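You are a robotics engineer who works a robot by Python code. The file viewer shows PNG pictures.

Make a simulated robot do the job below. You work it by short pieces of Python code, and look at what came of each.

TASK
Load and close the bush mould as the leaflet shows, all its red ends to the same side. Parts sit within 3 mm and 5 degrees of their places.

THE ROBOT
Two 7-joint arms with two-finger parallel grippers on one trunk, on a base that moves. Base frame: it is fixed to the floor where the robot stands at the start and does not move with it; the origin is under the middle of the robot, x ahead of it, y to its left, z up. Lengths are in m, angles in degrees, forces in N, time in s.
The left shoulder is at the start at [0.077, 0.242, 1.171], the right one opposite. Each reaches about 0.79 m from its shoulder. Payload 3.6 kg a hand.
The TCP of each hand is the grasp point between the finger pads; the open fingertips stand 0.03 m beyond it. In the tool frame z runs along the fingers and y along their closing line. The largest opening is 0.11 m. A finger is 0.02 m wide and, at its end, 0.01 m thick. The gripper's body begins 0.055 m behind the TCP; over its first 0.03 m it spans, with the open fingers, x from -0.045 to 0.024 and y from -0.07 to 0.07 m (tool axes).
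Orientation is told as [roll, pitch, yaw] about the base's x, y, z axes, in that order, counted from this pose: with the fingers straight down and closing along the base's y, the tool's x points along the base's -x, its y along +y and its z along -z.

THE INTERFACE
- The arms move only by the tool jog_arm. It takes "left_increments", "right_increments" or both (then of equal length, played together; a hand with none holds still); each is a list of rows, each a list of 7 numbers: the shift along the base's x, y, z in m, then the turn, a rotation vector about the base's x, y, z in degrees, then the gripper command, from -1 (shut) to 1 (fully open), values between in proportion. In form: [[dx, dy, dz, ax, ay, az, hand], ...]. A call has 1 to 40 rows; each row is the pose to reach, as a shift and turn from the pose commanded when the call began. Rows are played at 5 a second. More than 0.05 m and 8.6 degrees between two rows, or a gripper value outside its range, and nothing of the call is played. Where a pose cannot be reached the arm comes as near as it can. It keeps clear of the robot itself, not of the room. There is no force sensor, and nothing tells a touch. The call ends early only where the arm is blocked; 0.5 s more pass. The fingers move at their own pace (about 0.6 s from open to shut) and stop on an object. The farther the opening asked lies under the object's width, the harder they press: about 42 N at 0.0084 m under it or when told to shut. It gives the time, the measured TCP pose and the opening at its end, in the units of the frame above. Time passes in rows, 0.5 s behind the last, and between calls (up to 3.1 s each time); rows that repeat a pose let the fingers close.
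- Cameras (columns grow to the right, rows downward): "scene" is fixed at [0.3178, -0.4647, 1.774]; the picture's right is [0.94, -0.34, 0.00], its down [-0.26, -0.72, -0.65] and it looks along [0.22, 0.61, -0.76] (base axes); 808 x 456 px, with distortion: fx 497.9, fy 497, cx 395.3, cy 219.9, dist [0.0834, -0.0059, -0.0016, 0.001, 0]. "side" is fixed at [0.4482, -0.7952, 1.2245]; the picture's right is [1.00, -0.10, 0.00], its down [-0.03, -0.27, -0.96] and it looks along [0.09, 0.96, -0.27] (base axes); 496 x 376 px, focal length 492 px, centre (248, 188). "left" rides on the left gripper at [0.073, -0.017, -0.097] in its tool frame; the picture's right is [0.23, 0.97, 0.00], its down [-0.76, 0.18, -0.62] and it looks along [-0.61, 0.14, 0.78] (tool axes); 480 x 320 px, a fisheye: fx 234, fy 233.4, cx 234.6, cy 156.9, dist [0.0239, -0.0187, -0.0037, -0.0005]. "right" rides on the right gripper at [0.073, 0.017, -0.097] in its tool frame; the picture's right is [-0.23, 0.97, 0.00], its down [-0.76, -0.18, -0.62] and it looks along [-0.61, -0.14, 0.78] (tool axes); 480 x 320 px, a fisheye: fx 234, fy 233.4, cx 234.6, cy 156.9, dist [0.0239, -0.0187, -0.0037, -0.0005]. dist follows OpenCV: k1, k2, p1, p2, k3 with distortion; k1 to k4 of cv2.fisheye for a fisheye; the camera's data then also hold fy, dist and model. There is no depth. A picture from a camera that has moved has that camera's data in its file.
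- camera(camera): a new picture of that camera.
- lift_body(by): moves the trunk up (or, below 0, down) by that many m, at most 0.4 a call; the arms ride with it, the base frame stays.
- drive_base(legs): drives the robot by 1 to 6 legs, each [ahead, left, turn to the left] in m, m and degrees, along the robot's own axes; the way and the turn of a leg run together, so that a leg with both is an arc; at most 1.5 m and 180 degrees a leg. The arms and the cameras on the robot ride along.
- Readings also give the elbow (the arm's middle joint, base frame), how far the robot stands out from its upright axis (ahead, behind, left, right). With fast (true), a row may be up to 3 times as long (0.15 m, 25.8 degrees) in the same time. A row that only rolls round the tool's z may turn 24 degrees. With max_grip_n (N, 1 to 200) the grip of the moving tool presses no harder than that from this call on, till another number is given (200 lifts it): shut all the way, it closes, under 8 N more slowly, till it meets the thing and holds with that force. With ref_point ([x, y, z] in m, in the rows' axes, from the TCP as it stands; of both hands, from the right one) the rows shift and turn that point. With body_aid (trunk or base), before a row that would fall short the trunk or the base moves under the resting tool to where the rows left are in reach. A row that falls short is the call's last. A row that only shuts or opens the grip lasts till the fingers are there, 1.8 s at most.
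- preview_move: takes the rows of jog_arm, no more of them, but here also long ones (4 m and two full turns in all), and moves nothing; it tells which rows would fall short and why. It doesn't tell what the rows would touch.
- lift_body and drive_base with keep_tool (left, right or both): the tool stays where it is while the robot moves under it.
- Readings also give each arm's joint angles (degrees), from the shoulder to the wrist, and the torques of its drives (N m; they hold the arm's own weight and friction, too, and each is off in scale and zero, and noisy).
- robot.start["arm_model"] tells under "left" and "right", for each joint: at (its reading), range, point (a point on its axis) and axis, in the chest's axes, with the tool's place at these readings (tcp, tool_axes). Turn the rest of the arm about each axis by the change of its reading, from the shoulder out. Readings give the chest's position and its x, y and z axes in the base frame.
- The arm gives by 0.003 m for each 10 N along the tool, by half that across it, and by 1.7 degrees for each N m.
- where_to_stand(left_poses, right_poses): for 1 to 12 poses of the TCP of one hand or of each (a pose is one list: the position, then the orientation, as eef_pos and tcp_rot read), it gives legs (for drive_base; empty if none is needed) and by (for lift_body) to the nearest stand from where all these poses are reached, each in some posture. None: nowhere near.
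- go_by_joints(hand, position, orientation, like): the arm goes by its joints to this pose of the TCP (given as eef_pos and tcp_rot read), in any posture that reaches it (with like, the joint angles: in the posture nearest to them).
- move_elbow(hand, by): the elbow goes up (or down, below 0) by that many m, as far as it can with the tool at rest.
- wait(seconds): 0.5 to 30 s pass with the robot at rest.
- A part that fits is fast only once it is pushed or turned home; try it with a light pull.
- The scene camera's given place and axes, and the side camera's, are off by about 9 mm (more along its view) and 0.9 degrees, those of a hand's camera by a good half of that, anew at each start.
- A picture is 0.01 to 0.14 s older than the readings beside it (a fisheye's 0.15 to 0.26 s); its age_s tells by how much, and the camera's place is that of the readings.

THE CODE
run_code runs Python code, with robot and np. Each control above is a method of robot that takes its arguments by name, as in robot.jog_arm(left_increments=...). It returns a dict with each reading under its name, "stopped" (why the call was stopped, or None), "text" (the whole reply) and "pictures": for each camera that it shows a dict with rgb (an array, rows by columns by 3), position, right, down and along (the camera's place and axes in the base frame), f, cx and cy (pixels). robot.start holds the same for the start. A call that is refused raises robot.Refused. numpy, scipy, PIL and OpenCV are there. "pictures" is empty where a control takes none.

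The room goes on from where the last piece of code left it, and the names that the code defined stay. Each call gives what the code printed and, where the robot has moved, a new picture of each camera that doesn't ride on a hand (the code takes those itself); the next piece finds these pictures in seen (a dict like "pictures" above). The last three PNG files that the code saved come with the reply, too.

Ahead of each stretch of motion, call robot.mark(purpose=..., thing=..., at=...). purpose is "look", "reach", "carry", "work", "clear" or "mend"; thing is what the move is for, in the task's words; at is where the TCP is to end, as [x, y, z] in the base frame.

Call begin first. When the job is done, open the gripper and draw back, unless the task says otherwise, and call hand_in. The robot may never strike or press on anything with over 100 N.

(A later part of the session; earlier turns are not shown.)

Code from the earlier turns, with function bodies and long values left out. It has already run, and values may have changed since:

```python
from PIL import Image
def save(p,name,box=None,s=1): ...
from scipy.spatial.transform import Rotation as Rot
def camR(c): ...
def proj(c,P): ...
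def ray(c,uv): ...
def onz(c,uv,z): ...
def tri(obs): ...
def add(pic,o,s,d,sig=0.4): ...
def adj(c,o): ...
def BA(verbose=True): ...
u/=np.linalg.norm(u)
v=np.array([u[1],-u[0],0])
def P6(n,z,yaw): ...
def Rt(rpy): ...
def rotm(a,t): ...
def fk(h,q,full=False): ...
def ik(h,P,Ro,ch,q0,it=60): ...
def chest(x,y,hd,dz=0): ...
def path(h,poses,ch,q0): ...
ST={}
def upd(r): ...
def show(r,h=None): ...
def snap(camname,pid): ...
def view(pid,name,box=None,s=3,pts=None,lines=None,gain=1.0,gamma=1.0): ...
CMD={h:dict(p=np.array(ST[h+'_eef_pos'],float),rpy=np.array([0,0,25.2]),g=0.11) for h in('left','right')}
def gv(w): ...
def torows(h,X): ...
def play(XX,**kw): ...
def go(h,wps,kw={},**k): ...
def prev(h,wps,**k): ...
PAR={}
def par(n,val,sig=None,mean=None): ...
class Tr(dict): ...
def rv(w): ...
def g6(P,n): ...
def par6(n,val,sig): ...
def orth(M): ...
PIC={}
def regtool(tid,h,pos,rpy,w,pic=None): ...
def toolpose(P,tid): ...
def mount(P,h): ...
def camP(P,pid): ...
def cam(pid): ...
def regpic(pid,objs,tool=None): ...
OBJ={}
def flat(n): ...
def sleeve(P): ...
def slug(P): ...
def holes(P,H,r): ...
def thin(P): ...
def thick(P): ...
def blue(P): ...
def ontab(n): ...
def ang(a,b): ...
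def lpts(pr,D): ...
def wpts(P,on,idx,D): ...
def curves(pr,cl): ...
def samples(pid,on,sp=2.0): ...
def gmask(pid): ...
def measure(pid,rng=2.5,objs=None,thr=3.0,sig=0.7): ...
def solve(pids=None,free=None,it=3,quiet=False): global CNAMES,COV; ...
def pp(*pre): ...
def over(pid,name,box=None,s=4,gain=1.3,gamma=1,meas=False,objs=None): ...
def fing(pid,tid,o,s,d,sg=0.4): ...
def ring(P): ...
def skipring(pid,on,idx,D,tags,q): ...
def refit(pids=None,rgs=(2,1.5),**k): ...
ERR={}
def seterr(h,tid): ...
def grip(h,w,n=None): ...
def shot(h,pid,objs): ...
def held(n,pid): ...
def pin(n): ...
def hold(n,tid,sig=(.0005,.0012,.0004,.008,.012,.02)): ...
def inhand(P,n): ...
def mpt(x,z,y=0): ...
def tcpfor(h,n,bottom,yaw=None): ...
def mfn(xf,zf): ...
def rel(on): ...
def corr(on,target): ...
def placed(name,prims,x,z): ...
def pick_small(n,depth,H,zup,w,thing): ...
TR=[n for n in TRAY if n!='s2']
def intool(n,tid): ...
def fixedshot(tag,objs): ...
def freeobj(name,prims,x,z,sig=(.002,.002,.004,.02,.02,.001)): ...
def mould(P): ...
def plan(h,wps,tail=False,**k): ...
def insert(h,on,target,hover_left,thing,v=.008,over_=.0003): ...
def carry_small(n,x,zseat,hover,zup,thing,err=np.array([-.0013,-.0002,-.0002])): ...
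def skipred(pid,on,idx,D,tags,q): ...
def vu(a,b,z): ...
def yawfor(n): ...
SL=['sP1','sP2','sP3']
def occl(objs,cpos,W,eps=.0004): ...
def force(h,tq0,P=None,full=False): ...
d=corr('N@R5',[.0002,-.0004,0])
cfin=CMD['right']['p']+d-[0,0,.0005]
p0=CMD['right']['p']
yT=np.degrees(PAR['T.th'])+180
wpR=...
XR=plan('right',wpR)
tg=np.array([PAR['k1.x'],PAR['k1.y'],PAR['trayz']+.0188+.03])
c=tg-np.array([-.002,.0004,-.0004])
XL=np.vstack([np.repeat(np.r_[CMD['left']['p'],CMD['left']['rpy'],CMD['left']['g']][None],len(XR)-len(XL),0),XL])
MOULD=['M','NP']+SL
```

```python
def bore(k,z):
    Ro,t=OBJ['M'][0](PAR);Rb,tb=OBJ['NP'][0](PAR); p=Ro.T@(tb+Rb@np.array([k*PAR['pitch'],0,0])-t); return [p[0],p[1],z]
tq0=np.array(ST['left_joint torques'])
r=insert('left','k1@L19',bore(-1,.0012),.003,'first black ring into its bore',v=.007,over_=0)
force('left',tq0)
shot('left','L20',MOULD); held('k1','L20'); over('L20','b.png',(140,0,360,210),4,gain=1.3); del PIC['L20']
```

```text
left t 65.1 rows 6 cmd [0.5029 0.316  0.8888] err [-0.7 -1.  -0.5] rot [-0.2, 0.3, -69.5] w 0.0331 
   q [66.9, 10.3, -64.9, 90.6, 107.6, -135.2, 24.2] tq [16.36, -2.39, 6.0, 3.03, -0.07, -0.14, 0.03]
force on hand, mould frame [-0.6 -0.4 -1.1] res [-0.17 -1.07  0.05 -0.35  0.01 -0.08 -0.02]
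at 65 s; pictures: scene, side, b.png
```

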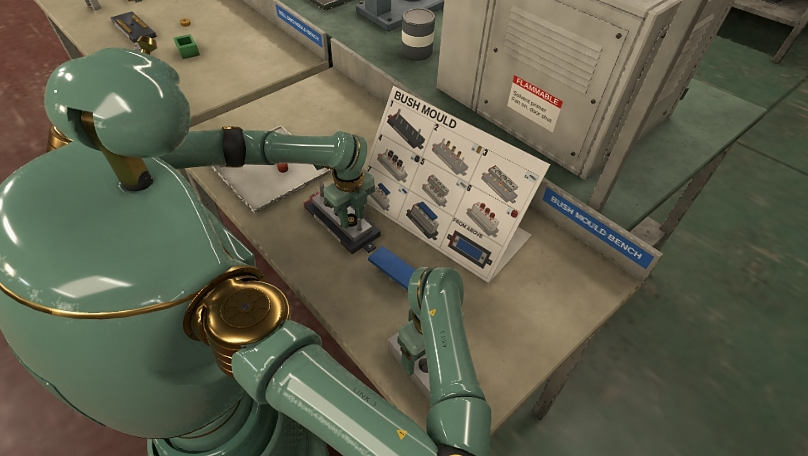

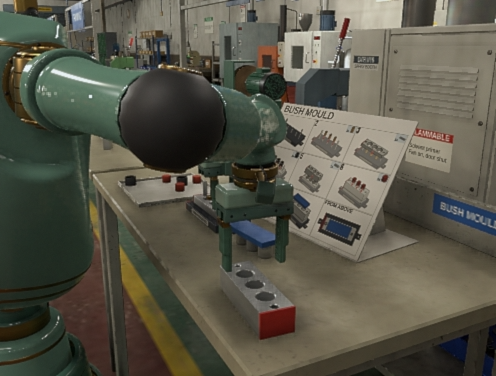

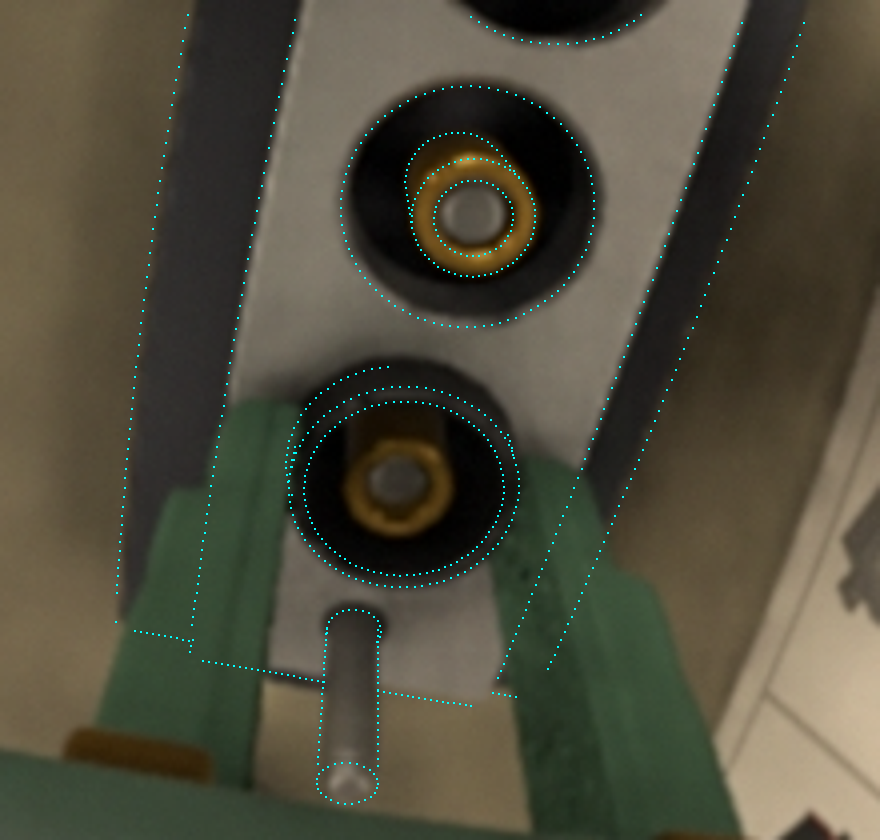

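```python
def release(h,w,thing):
    robot.mark(purpose='clear',thing=thing,at=(CMD[h]['p']+ERR[h]).tolist()); return grip(h,w)
def ringat(name,k):
    par6('o'+name,np.zeros(6),(.0005,.0005,.003,.01,.01,.001))
    def fr(P):
        Ro,t=OBJ['NP'][0](P);o=g6(P,'o'+name); return Ro@rv(o[3:]),t+Ro@(np.array([k*P['pitch'],0,0])+o[:3])
    OBJ[name]=(fr,ring); MOULD.append(name)
r=release('left',.044,'first black ring'); ringat('kP3',-1)
shot('left','L21',MOULD); refit(['L21'],(2,1.5)); pp('okP3','tL21','trayz tabz'); over('L21','b.png',(140,0,360,210),3.5,gain=1.6)
ERR['left']=np.array([-.0012,-.0005,-.0005])
r=pick_small('k2',PAR['kH']-.019,'kH',.955,.044,'second black ring')
r=grip('left',0); TR.remove('k2')
shot('left','L22',TR); hold('k2','tL22'); held('k2','L22'); refit(['L22'],(3,2,1.5)); pin('k2'); seterr('left','tL22')
over('L22','a.png',(100,0,400,210),3.5,gain=1.5)
assert .031<ST['left_width']<.035
r=carry_small('k2',PAR['oNP.x'],0,.025,.963,'second black ring into its bore',err=np.array([-.0012,-.0009,-.0006]))
shot('left','L23',MOULD); held('k2','L23')
refit(['L23'],(3,2,1.5)); rel('k2@L23'); print(bore(0,0)); seterr('left','tL23'); pin('k2'); pp('tL23')
over('L23','c.png',(140,0,360,210),4,gain=1.5,meas=True);
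```

```text
left t 65.8 rows 1 cmd [0.5029 0.316  0.8888] err [-0.8 -0.6 -0.9] rot [-0.1, 0.1, -69.4] w 0.0441 
   q [66.7, 10.5, -64.8, 90.8, 107.2, -135.0, 24.0] tq [15.19, -2.62, 5.45, 2.91, -0.13, 0.04, 0.02]
cost 1237 n 14001
okP3.x=0.3±0.4 okP3.y=-0.0±0.2 okP3.z=0.8±0.6 okP3.a=-0.04° okP3.b=0.35° okP3.c=0.00°
tL21.x=-0.5±0.1 tL21.y=-0.6±0.2 tL21.z=-0.6±0.2 tL21.a=-0.02° tL21.b=0.01° tL21.c=0.04°
trayz=823.3±0.5 tabz=819.6±0.5
left t 69.5 rows 17 cmd [0.3943 0.6538 0.8728] err [-2.7 -1.6  0. ] rot [-0.1, 0.1, -69.4] w 0.0441 
   q [48.0, 44.0, -29.9, 88.2, 102.6, -132.6, -25.6] tq [14.12, 5.63, 5.41, 3.62, -0.12, 0.01, 0.04]
left t 70.7 rows 1 cmd [0.3943 0.6538 0.8728] err [-1.6 -1.9  1.3] rot [-0.1, 0.1, -69.4] w 0.0329 
   q [48.3, 43.9, -30.0, 88.1, 102.7, -132.7, -25.5] tq [12.96, 6.48, 5.1, 3.33, -0.07, -0.1, -0.02]
cost 1253 n 14285
k2 in tool [ 0.06  0.1  50.03] z axis (deg x,y) [ 0.75 -0.09] x axis yaw 110.49
true [392.3 652.9 873.6] rpy [ -0.02   0.1  -69.49] true-cmd [-2.  -1.   0.8]
left t 74.2 rows 17 cmd [0.4869 0.357  0.915 ] err [-1.2 -2.3 -1. ] rot [-0.2, 0.1, -69.4] w 0.0329 
   q [69.6, 17.9, -64.3, 96.9, 114.5, -136.9, 25.3] tq [16.34, -0.84, 5.66, 2.86, -0.01, -0.03, 0.07]
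cost 1326 n 14926
k2@L23 in mould frame [-0.36  0.17 24.89] tilt [0.63 0.03] yaw -110.64
[np.float64(-0.00010265640535385801), np.float64(-0.00038537651883804874), 0]
true [485.7 355.7 914.2] rpy [ -0.1    0.09 -69.51] true-cmd [-1.2 -1.3 -0.8]
k2 in tool [ 0.12  0.12 49.93] z axis (deg x,y) [ 0.72 -0.13] x axis yaw 110.49
tL23.x=0.6±0.1 tL23.y=0.0±0.2 tL23.z=-0.3±0.2 tL23.a=0.00° tL23.b=-0.03° tL23.c=0.00°
at 74 s; pictures: scene, side, b.png, a.png, c.png
```

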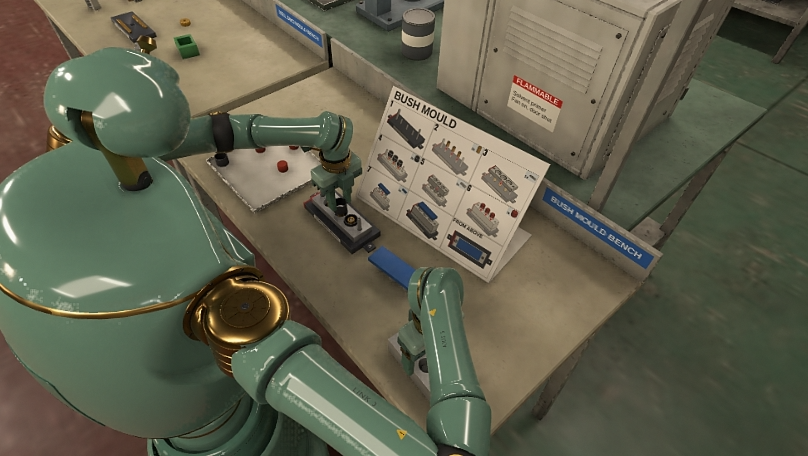

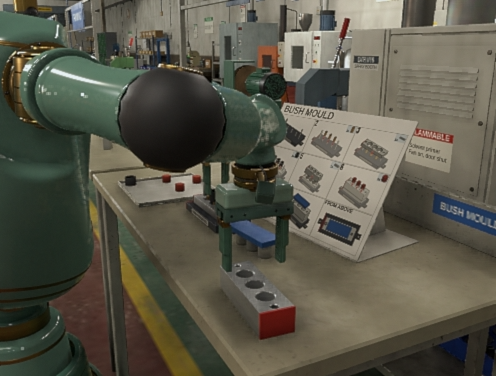

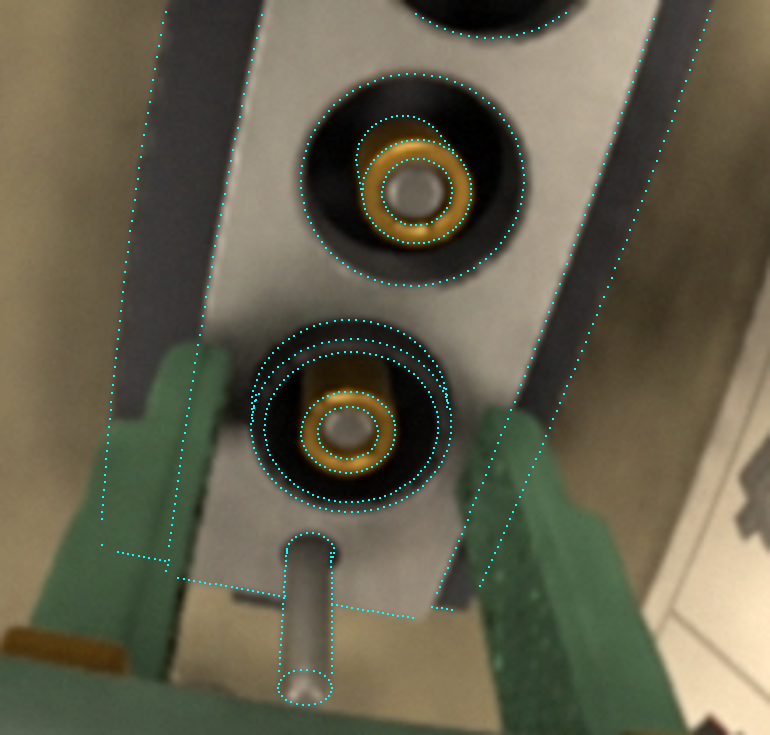

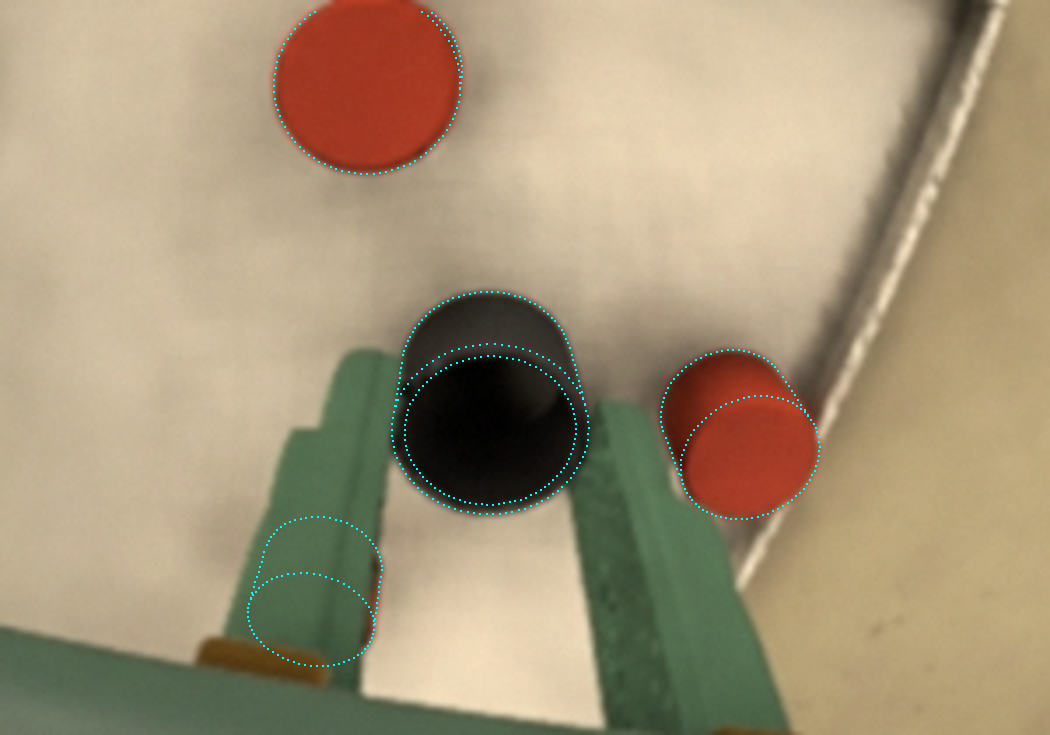

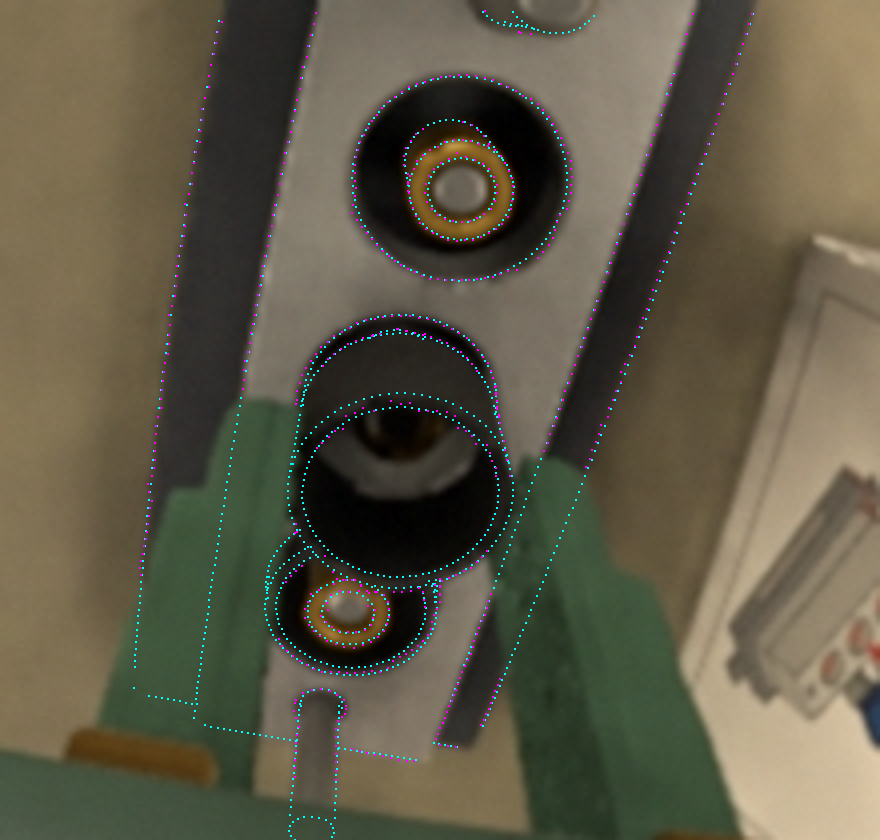

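```python
tq0=np.array(ST['left_joint torques'])
r=insert('left','k2@L23',bore(0,.0004),.003,'second black ring into its bore',v=.007,over_=0)
F=force('left',tq0); assert np.linalg.norm(F)<8 and ST['left_eef_pos'][2]-CMD['left']['p'][2]<.002
r=release('left',.044,'second black ring'); ringat('kP2',0)
shot('left','L24',MOULD); refit(['L24'],(2,1.5)); pp('okP2','tL24','trayz tabz'); over('L24','b.png',(140,0,360,210),3.5,gain=1.6)
ERR['left']=np.array([-.0015,-.0003,-.0002])
r=pick_small('k3',PAR['kH']-.0188,'kH',.955,.044,'third black ring')
r=grip('left',0); TR.remove('k3')
shot('left','L25',TR); hold('k3','tL25'); held('k3','L25'); refit(['L25'],(3,2,1.5)); pin('k3'); seterr('left','tL25')
over('L25','a.png',(100,0,400,210),3.5,gain=1.5)
assert .031<ST['left_width']<.035
r=carry_small('k3',PAR['pitch']+PAR['oNP.x'],0,.025,.965,'third black ring into its bore',err=np.array([-.0008,-.001,-.0006]))
shot('left','L26',MOULD); held('k3','L26')
refit(['L26'],(3,2,1.5)); rel('k3@L26'); print(np.array(bore(1,0))*1e3); seterr('left','tL26'); pin('k3'); pp('tL26')
over('L26','c.png',(140,0,360,210),4,gain=1.5,meas=True);
```

```text
left t 75.9 rows 6 cmd [0.4873 0.3574 0.8905] err [-1.9 -1.5  1. ] rot [-0.1, 0.0, -69.4] w 0.0329 
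   q [65.0, 17.0, -61.9, 95.8, 109.4, -136.9, 22.5] tq [14.9, -0.49, 5.36, 3.08, -0.2, -0.31, 0.01]
force on hand, mould frame [-1.2  0.2  1.9] res [-0.75 -0.47  0.19  0.76 -0.03 -0.05 -0.06]
left t 76.7 rows 1 cmd [0.4873 0.3574 0.8905] err [-1.5 -1.1  0.8] rot [-0.1, 0.0, -69.4] w 0.0436 
   q [64.9, 17.1, -61.9, 95.8, 109.4, -136.9, 22.4] tq [16.23, -1.64, 5.39, 3.15, 0.0, -0.06, 0.02]
cost 1402 n 15629
okP2.x=0.2±0.4 okP2.y=0.3±0.2 okP2.z=0.4±0.6 okP2.a=-0.07° okP2.b=0.34° okP2.c=0.00°
tL24.x=0.2±0.1 tL24.y=-0.6±0.1 tL24.z=-1.2±0.2 tL24.a=0.02° tL24.b=-0.03° tL24.c=0.02°
trayz=823.2±0.5 tabz=819.5±0.5
left t 80.6 rows 18 cmd [0.2393 0.6708 0.8722] err [-2.2 -0.4 -0.9] rot [-0.2, 0.0, -69.4] w 0.0436 
   q [19.2, 79.2, -23.2, 110.1, 105.6, -98.3, -40.3] tq [7.9, 11.22, 6.44, 1.4, -0.15, 0.04, 0.03]
left t 82.1 rows 1 cmd [0.2393 0.6708 0.8722] err [-2.1 -0.9 -1. ] rot [-0.2, -0.1, -69.5] w 0.033 
   q [19.3, 79.1, -23.3, 110.2, 105.7, -98.6, -40.1] tq [7.71, 11.93, 6.77, 1.64, 0.03, -0.04, -0.01]
cost 1413 n 15824
k3 in tool [-0.83  0.19 47.39] z axis (deg x,y) [ 0.67 -0.21] x axis yaw 110.46
true [236.5 670.8 871. ] rpy [ -0.24  -0.07 -69.53] true-cmd [-2.8  0.  -1.2]
left t 86.0 rows 19 cmd [0.4712 0.3971 0.9124] err [-1.1  0.9 -1.3] rot [-0.1, -0.1, -69.5] w 0.033 
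   q [68.2, 24.9, -62.2, 100.2, 114.8, -135.9, 20.8] tq [15.82, 0.24, 5.98, 2.99, -0.08, 0.03, 0.03]
cost 1476 n 16341
k3@L26 in mould frame [43.19 -0.74 25.61] tilt [1.01 0.15] yaw -110.59
[41.82381797 -0.35935312  0.        ]
true [470.7 397.8 912.2] rpy [ -0.07  -0.1  -69.52] true-cmd [-0.6  0.7 -0.2]
k3 in tool [-0.79  0.17 47.2 ] z axis (deg x,y) [ 0.92 -0.23] x axis yaw 110.45
tL26.x=1.0±0.1 tL26.y=-0.5±0.2 tL26.z=0.7±0.2 tL26.a=-0.01° tL26.b=-0.03° tL26.c=-0.01°
at 86 s; pictures: scene, side, b.png, a.png, c.png
```

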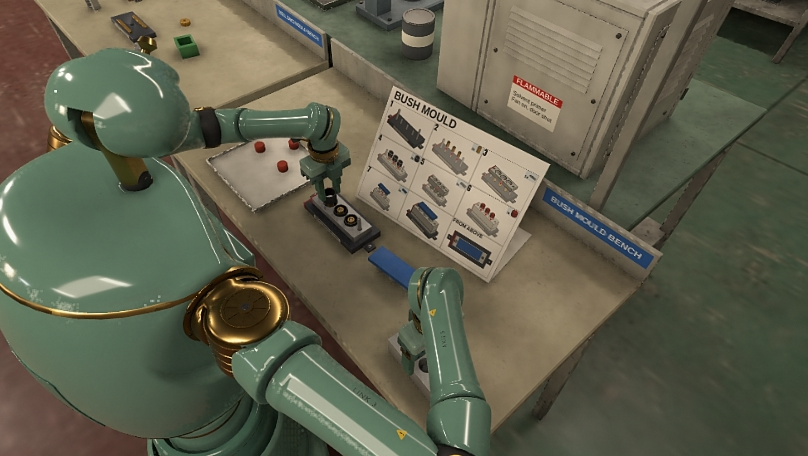

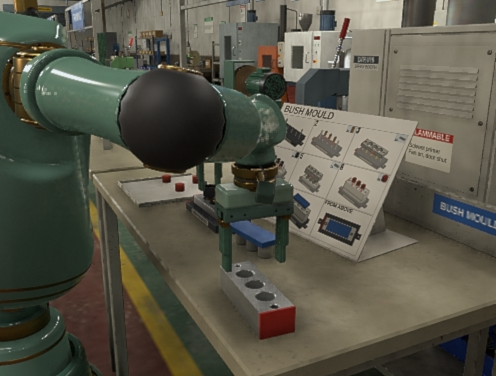

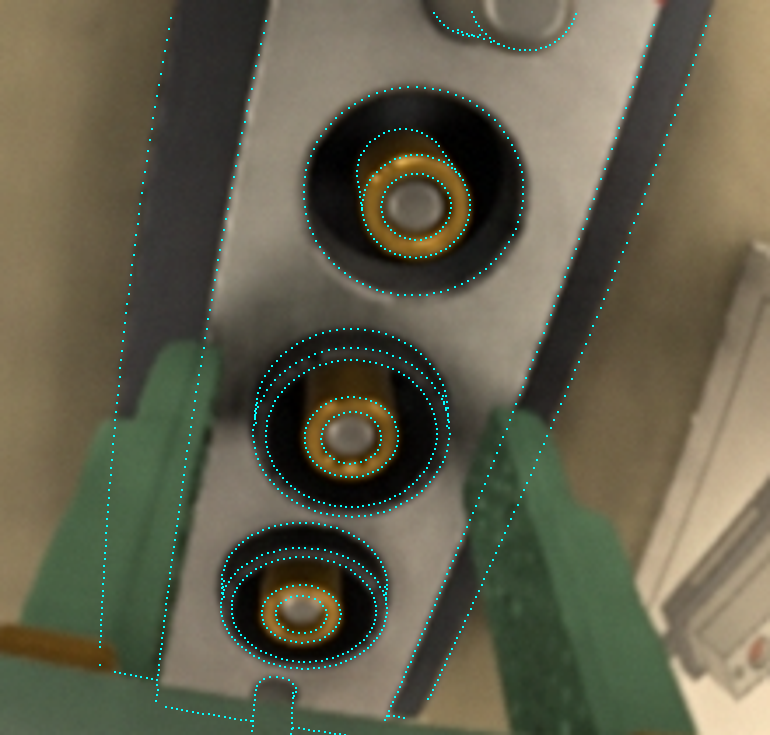

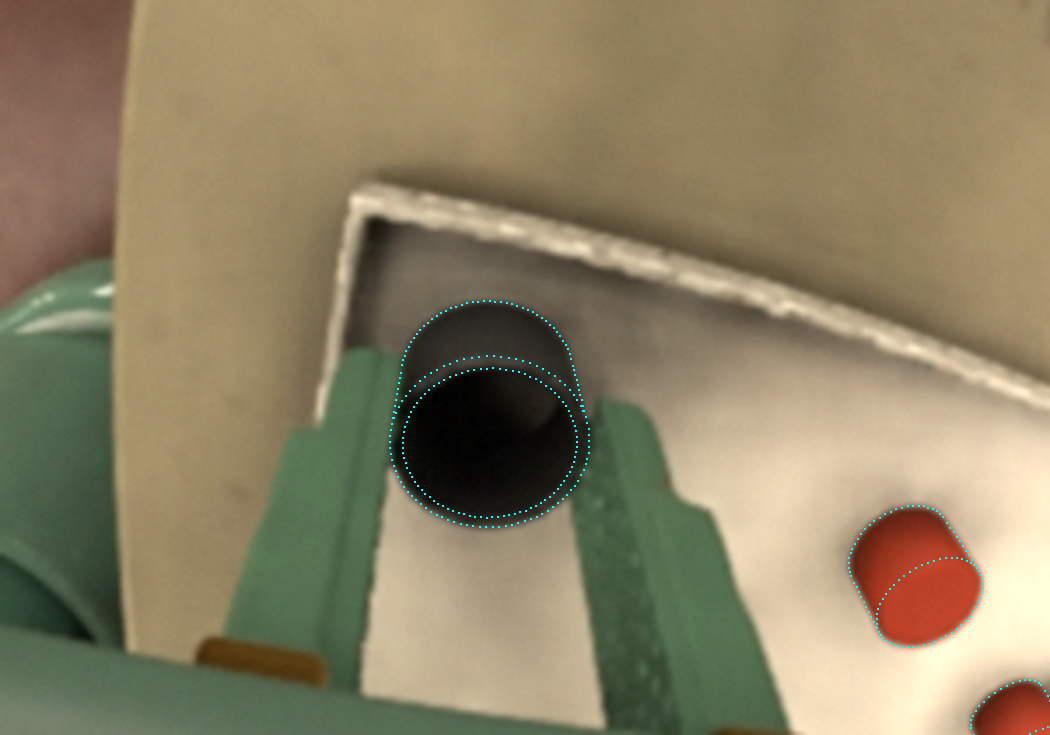

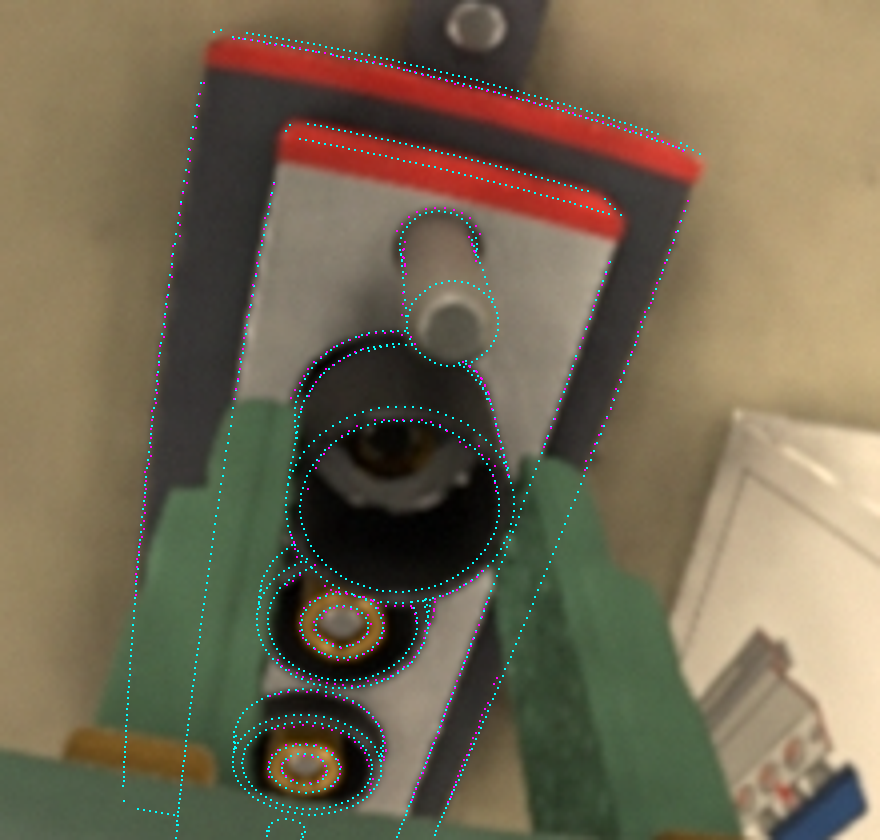

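```python
tq0=np.array(ST['left_joint torques'])
r=insert('left','k3@L26',bore(1,.0015),.003,'third black ring into its bore',v=.007,over_=0)
F=force('left',tq0); assert np.linalg.norm(F)<8 and ST['left_eef_pos'][2]-CMD['left']['p'][2]<.002
r=release('left',.044,'third black ring'); ringat('kP1',1)
shot('left','L27',MOULD); refit(['L27'],(2,1.5)); pp('okP1','okP2','okP3','osP1','osP2','osP3','tL27','trayz tabz TH TR','T'); over('L27','b.png',(140,0,360,210),4,gain=1.6)
seterr('right','tR8'); intool('T','tR8')
```

```text
left t 87.5 rows 6 cmd [0.4714 0.3957 0.8883] err [-1.2 -0.9  1.4] rot [0.0, 0.1, -69.5] w 0.033 
   q [64.7, 24.0, -61.6, 99.0, 109.7, -133.9, 17.8] tq [14.73, -0.71, 5.48, 2.97, 0.0, 0.08, 0.0]
force on hand, mould frame [ 0.6 -0.1  2. ] res [-0.26 -0.78  0.03  0.15 -0.   -0.07 -0.03]
left t 88.0 rows 1 cmd [0.4714 0.3957 0.8883] err [-0.4 -0.4  0.3] rot [0.0, 0.1, -69.5] w 0.0443 
   q [64.8, 23.9, -61.7, 99.1, 109.7, -133.8, 17.9] tq [14.28, 0.95, 5.63, 2.81, -0.08, -0.09, -0.02]
cost 1544 n 16905
okP1.x=0.0±0.4 okP1.y=0.2±0.2 okP1.z=0.6±0.5 okP1.a=-0.01° okP1.b=-0.01° okP1.c=0.00°
okP2.x=0.1±0.3 okP2.y=0.2±0.2 okP2.z=-0.3±0.5 okP2.a=0.06° okP2.b=-0.30° okP2.c=-0.00°
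okP3.x=0.2±0.3 okP3.y=-0.0±0.2 okP3.z=0.0±0.4 okP3.a=0.10° okP3.b=-0.50° okP3.c=-0.00°
osP1.x=-0.3±0.2 osP1.y=0.2±0.1 osP1.z=0.7±0.2 osP1.a=-0.08° osP1.b=0.49° osP1.c=0.00°
osP2.x=-0.0±0.1 osP2.y=0.1±0.1 osP2.z=0.3±0.2 osP2.a=0.25° osP2.b=0.70° osP2.c=0.00°
osP3.x=-0.4±0.1 osP3.y=0.0±0.1 osP3.z=0.3±0.2 osP3.a=0.12° osP3.b=0.34° osP3.c=0.00°
tL27.x=0.4±0.1 tL27.y=-0.7±0.1 tL27.z=-0.4±0.2 tL27.a=-0.00° tL27.b=0.00° tL27.c=0.01°
trayz=823.3±0.5 TH=40.1±0.4 TR=15.1±0.1 tabz=819.4±0.5
T.x=529.2±0.3 T.y=-87.3±0.3 T.th=-73.54°
true [528.5 -88.3 925.6] rpy [  0.01  -0.19 106.5 ] true-cmd [-0.9 -1.   0.6]
T in tool [ -0.4  -1.  106.2] yaw 0.04
at 88 s; pictures: scene, side, b.png
```

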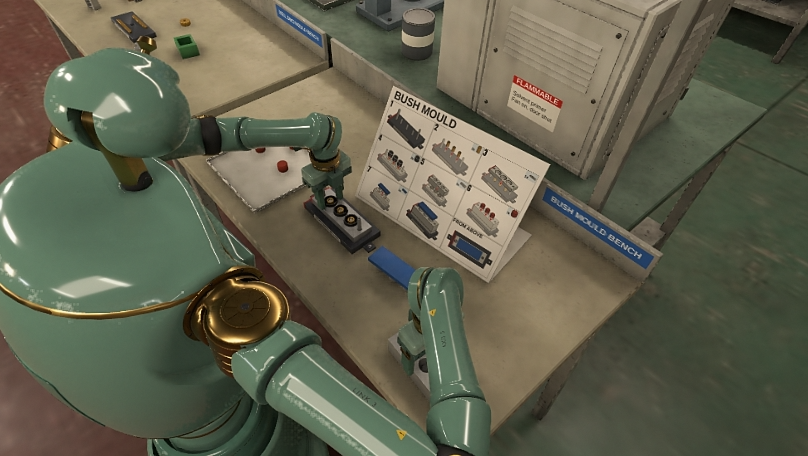

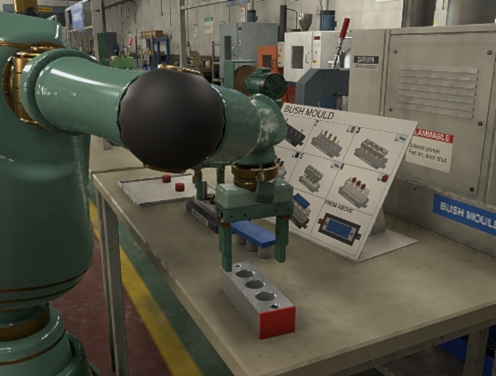

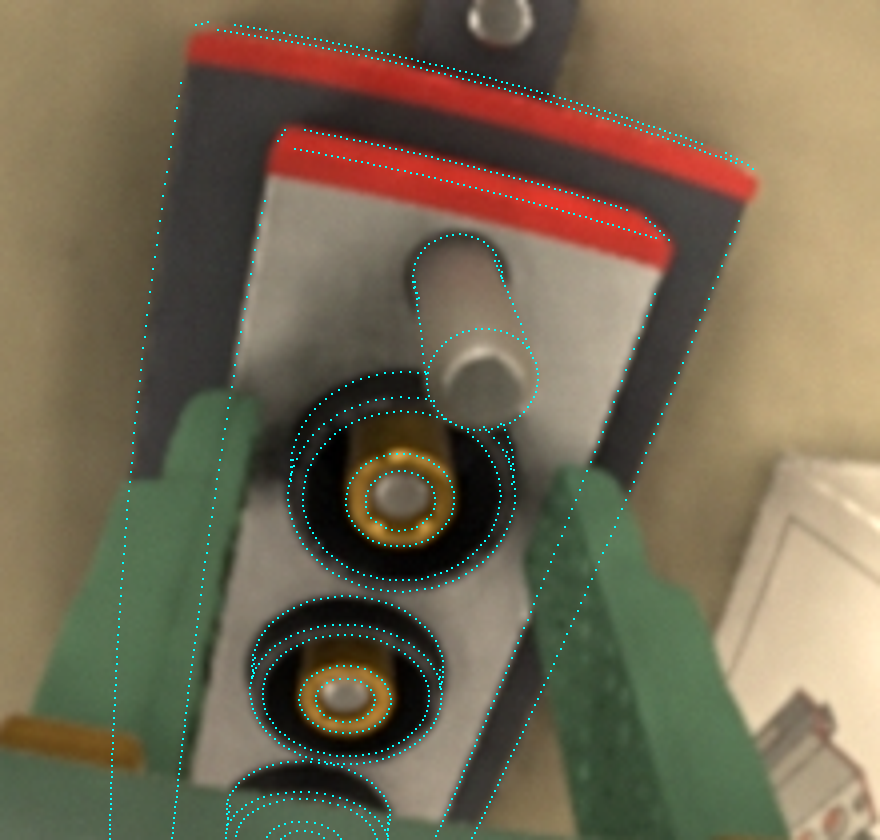

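```python
p0=CMD['left']['p']; r3=np.array([PAR['r3.x'],PAR['r3.y'],.925])
XL=plan('left',[dict(p=[p0[0],p0[1],.95],v=.03,b=.02),dict(p=[r3[0],r3[1],.95],b=.02),dict(p=r3+[.0015,.0003,0],v=.02)])
tg=np.array([PAR['T.x'],PAR['T.y'],PAR['tabz']+PAR['TH']-.019+.03]); c=tg-ERR['right']
XR=plan('right',[dict(p=c+[0,0,.03],v=.012,b=.01),dict(p=c,v=.008)])
XR=np.vstack([np.repeat(np.r_[CMD['right']['p'],CMD['right']['rpy'],CMD['right']['g']][None],max(0,len(XL)-len(XR)),0),XR])
robot.mark(purpose='reach',thing='thick pot plate',at=tg.tolist())
r=play({'left':XL,'right':XR})
r=grip('right',0)
shot('right','R9',[]); hold('T','tR9',(.0007,.0015,.0004,.004,.006,.012)); held('T','R9'); shot('left','L28',TR); refit(['R9','L28'],(3,2,1.5)); pin('T'); seterr('right','tR9'); pp('right','tR9','hT')
over('R9','a.png',(120,0,360,220),4.5,gain=1.1,meas=True)
Rl,tl=inhand(PAR,'T'); yM2=np.degrees(PAR['M.th'])+180+np.degrees(np.arctan2(Rl[1,0],Rl[0,0])); print(yM2)
fin=tcpfor('right','T',mpt(0,PAR['NH']),yM2); c=fin-np.array([-.0008,-.0006,-.0008]); p0=CMD['right']['p']
wp=[dict(p=[p0[0],p0[1],.95],v=.025,b=.04),dict(p=vu(.53,-.08,.975),yaw=215,b=.08),dict(p=[c[0],c[1],.977],yaw=yM2,b=.012),dict(p=c+[0,0,PAR['gT']-PAR['NH']+.006],v=.012)]
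prev('right',wp,tail=True)
X=plan('right',wp,tail=True)
for x in X[::2]: print(round(x[:3]@v,3),round(x[:3]@u,3),x[2].round(3),x[5].round(1))
```

```text
left t 90.9 rows 13 cmd [0.3464 0.6912 0.925 ] err [ 1.9 -0.6 -0.3] rot [-0.1, 0.0, -69.5] w 0.044 
   q [51.2, 56.7, -31.4, 92.1, 114.9, -133.3, -26.3] tq [12.6, 7.06, 6.23, 2.96, -0.16, 0.06, 0.05]
right t 90.9 rows 13 cmd [ 0.5301 -0.0863  0.8699] err [-1.7 -1.5  0.3] rot [0.0, -0.3, 106.5] w 0.0798 
   q [87.3, 84.7, -102.7, 132.6, -133.0, 86.6, 124.2] tq [6.56, 1.95, 5.04, 0.98, -0.1, -0.15, 0.09]
right t 91.9 rows 1 cmd [ 0.5301 -0.0863  0.8699] err [-1.9 -1.8  0. ] rot [0.0, -0.3, 106.5] w 0.0559 
   q [87.3, 84.8, -102.7, 132.7, -133.1, 86.6, 124.3] tq [6.54, 2.15, 4.75, 1.42, -0.18, -0.33, 0.13]
cost 1573 n 17386
T in tool [-0.4  -0.13 50.28] z axis (deg x,y) [-0.17  0.06] x axis yaw 0.0
true [528.2 -88.4 869.8] rpy [ -0.01  -0.24 106.46] true-cmd [-1.9 -2.1 -0.1]
right.x=4.6±0.2 right.y=-2.3±0.3 right.z=-6.8±0.4 right.a=-0.13° right.b=-0.41° right.c=0.09° right.du=0.19 right.dv=0.41
tR9.x=0.1±0.4 tR9.y=0.1±0.4 tR9.z=-0.1±0.3 tR9.a=-0.00° tR9.b=0.00° tR9.c=-0.00°
hT.x=0.1±0.4 hT.y=1.0±0.5 hT.z=-0.1±0.3 hT.a=0.06° hT.b=-0.07° hT.c=-0.00°
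290.6018264055443
33 right hand would fall short: row 28, 29, 30, 31, 32, 33 (row 28: joint 5, 7 at its end (1 is at the shoulder); short by 0.009 m and 128.0 degrees; another posture of the arm reaches the last pose; with body_aid the robot looks for a place from which the rows are in reach)
0.466 -0.267 0.876 106.5
0.466 -0.267 0.919 106.8
0.474 -0.244 0.951 119.8
0.482 -0.219 0.956 134.4
0.491 -0.194 0.96 149.0
0.5 -0.169 0.963 163.6
0.508 -0.143 0.966 178.2
0.517 -0.116 0.97 192.8
0.526 -0.085 0.972 207.4
0.535 -0.051 0.974 222.0
0.545 -0.01 0.976 236.6
0.554 0.037 0.976 251.2
0.564 0.084 0.976 265.8
0.574 0.131 0.977 280.4
0.581 0.164 0.963 290.6
0.581 0.164 0.952 290.6
0.581 0.164 0.952 290.6
at 92 s; pictures: scene, side, a.png
```

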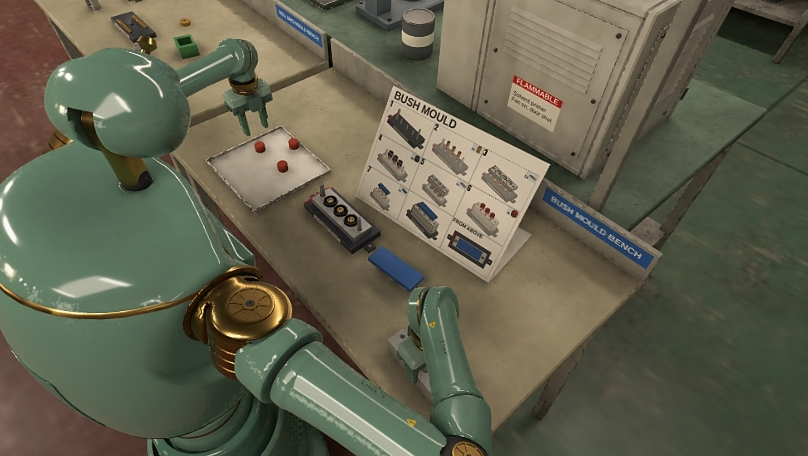

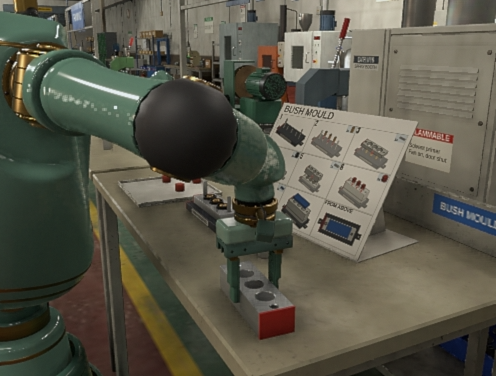

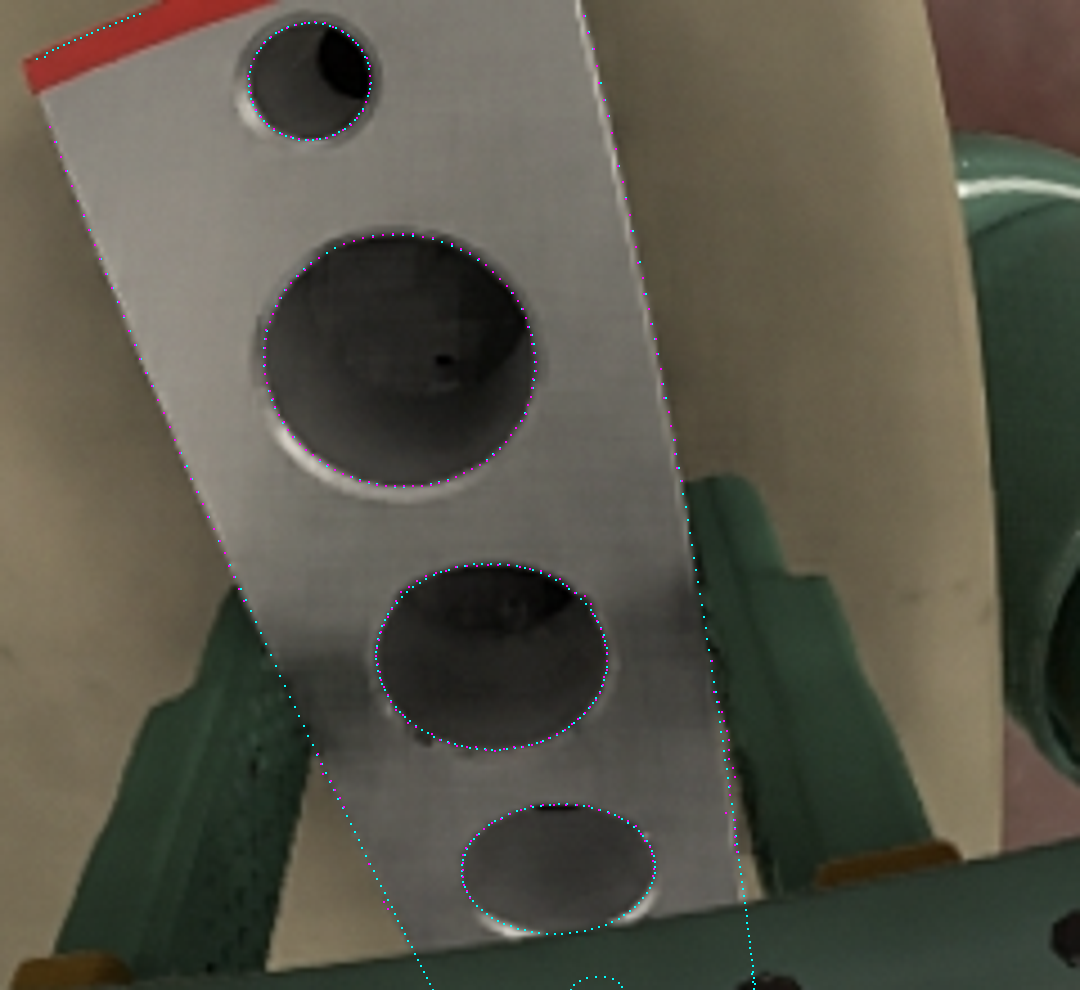

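```python
def torows(h,X):
    c=CMD[h];R0c=Rot.from_euler('xyz',c['rpy'],degrees=True);rows=[];last=np.zeros(3)
    for x in X:
        w=(Rot.from_euler('xyz',x[3:6],degrees=True)*R0c.inv()).as_rotvec(degrees=True);n=np.linalg.norm(w)
        if n>90:
            w2=w-360*w/n
            if np.linalg.norm(w2-last)<np.linalg.norm(w-last): w=w2
        last=w; rows.append([*map(float,x[:3]-c['p']),*map(float,w),gv(x[6])])
    return rows
print(np.round(torows('right',X)[25:],3)); prev('right',wp,tail=True)
```

```text
[[ -0.035   0.387   0.107   0.      0.    166.571  -1.   ]
 [ -0.039   0.41    0.107   0.      0.    173.87   -1.   ]
 [ -0.042   0.434   0.107   0.      0.    181.168  -1.   ]
 [ -0.044   0.444   0.094   0.      0.    184.098  -1.   ]
 [ -0.044   0.444   0.085   0.      0.    184.098  -1.   ]
 [ -0.044   0.444   0.082   0.      0.    184.098  -1.   ]
 [ -0.044   0.444   0.082   0.      0.    184.098  -1.   ]
 [ -0.044   0.444   0.082   0.      0.    184.098  -1.   ]]
33 every row is in reach
at 92 s; pictures: scene, side
```

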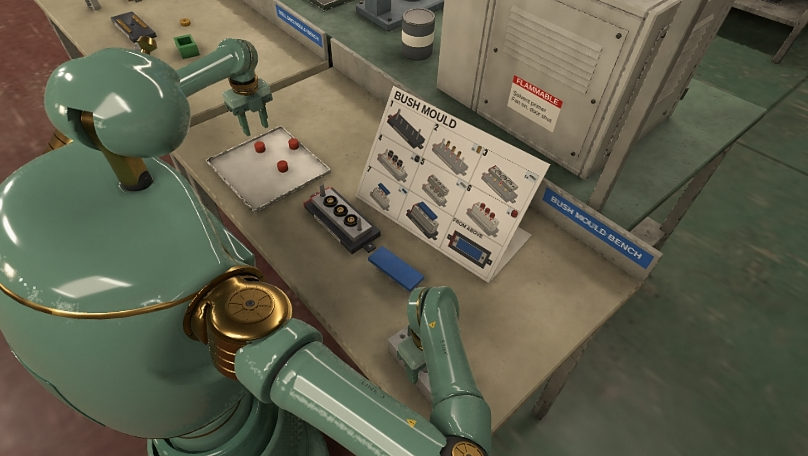

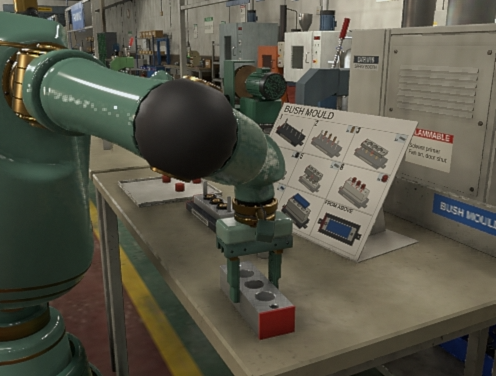

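```python
robot.mark(purpose='carry',thing='thick pot plate onto the guide pins',at=fin.tolist())
r=play({'right':X})
shot('right','R10',MOULD); held('T','R10'); fixedshot('6',MOULD+['T@R10','U'])
rel('T@R10')
over('R10','a.png',(100,0,380,220),4.5,gain=1.6,gamma=.8)
a=over('sd6',None,(175,150,265,245),8,gain=1.5);b=over('sc6',None,(295,150,385,245),8,gain=1.5)
im=Image.new('RGB',(1440,760));im.paste(a,(0,0));im.paste(b,(720,0));im.save('c.png')
```

```text
right t 98.6 rows 33 cmd [0.4864 0.3574 0.9519] err [-0.9 -0.5 -0.8] rot [0.0, 0.1, -69.8] w 0.0559 
   q [106.1, -1.4, -103.9, 78.2, -108.0, 92.9, -35.1] tq [19.08, 1.78, 9.17, -1.27, -0.2, -0.09, 0.08]
T@R10 in mould frame [ 0.31 -1.18 62.17] tilt [-0.21 -0.06] yaw -0.37
at 99 s; pictures: scene, side, a.png, c.png
```

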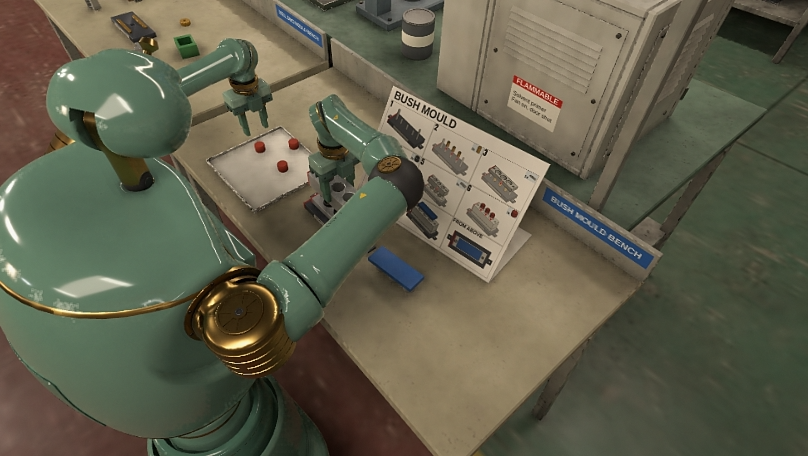

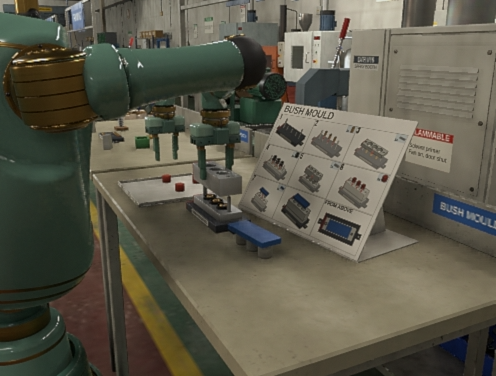

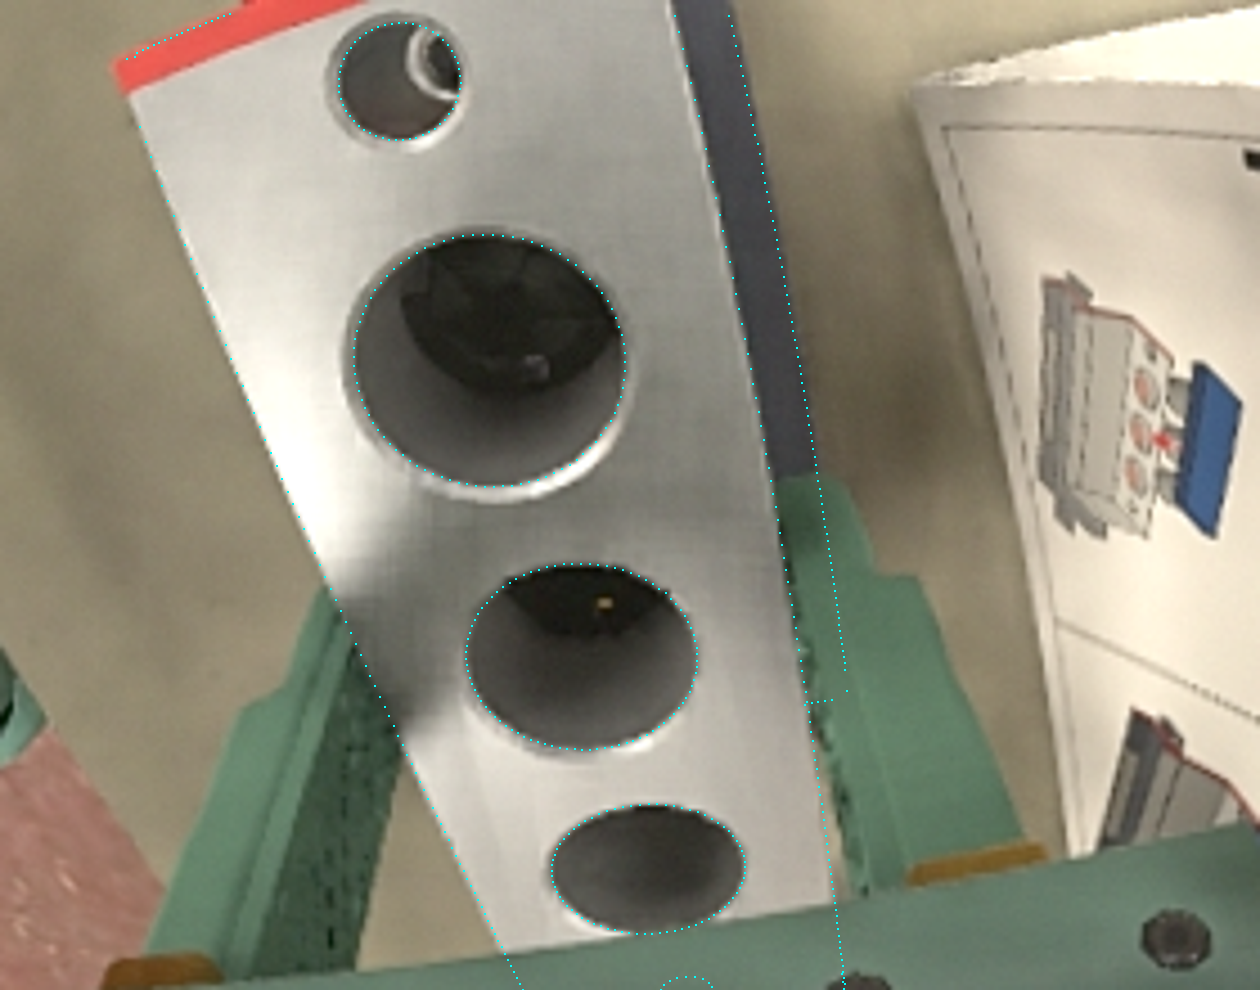

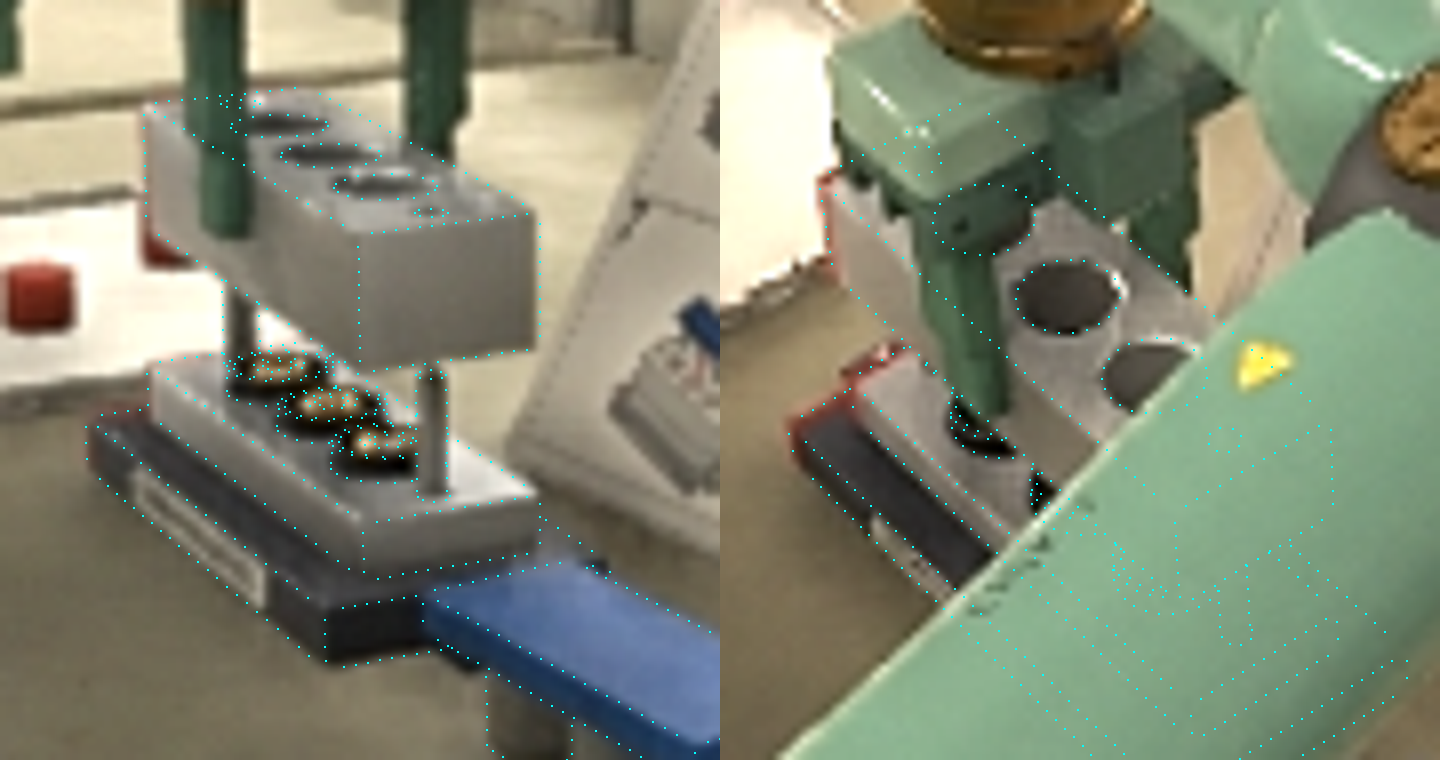

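```python
refit(['R10','sd6','sc6'],(2,1.5,1.5)); rel('T@R10'); seterr('right','tR10'); pin('T'); pp('tR10','gT g h1R')
def circ(on,x,z,r_,n=60):
    Ro,t=OBJ[on][0](PAR);a=np.linspace(0,2*np.pi,n); return t+np.c_[x+r_*np.cos(a),r_*np.sin(a),z+0*a]@Ro.T
box=(165,0,215,40)
a=view('R10',None,box,14,gain=1.5,gamma=.8)
b=view('R10',None,box,14,gain=1.5,gamma=.8,lines=[circ('M',PAR['g'],PAR['gT'],.0035),circ('M',PAR['g'],PAR['gT']-.005,.0057),circ('T@R10',PAR['g'],0,PAR['h1R'])])
im=Image.new('RGB',(1400,1120));im.paste(a,(0,0));im.paste(b,(700,0))
box=(237,75,287,115);im.paste(view('L16',None,(237,87,287,127),14,gain=1.6,lines=[circ('M',PAR['g'],PAR['gT'],.0035),circ('M',PAR['g'],PAR['gT']-.005,.0057)]),(0,560));im.save('a.png')
print((proj(cam('R10'),mpt(PAR['g'],PAR['gT']))-[165,0])*14)
```

```text
cost 1668 n 18515
cost 1667 n 18515
T@R10 in mould frame [ 0.34 -0.33 62.08] tilt [-0.23 -0.1 ] yaw -0.38
true [485.9 357.2 951.8] rpy [ -0.02   0.05 -69.74] true-cmd [-0.4 -0.1 -0.1]
T in tool [-0.4  -0.22 50.4 ] z axis (deg x,y) [-0.18  0.07] x axis yaw 0.04
tR10.x=-0.7±0.2 tR10.y=-0.2±0.4 tR10.z=-0.0±0.3 tR10.a=-0.00° tR10.b=0.02° tR10.c=0.02°
g=74.7±0.1 h1R=6.2±0.0 gT=55.4±0.4
[[507.42210052 177.9781035 ]]
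at 99 s; pictures: a.png
```

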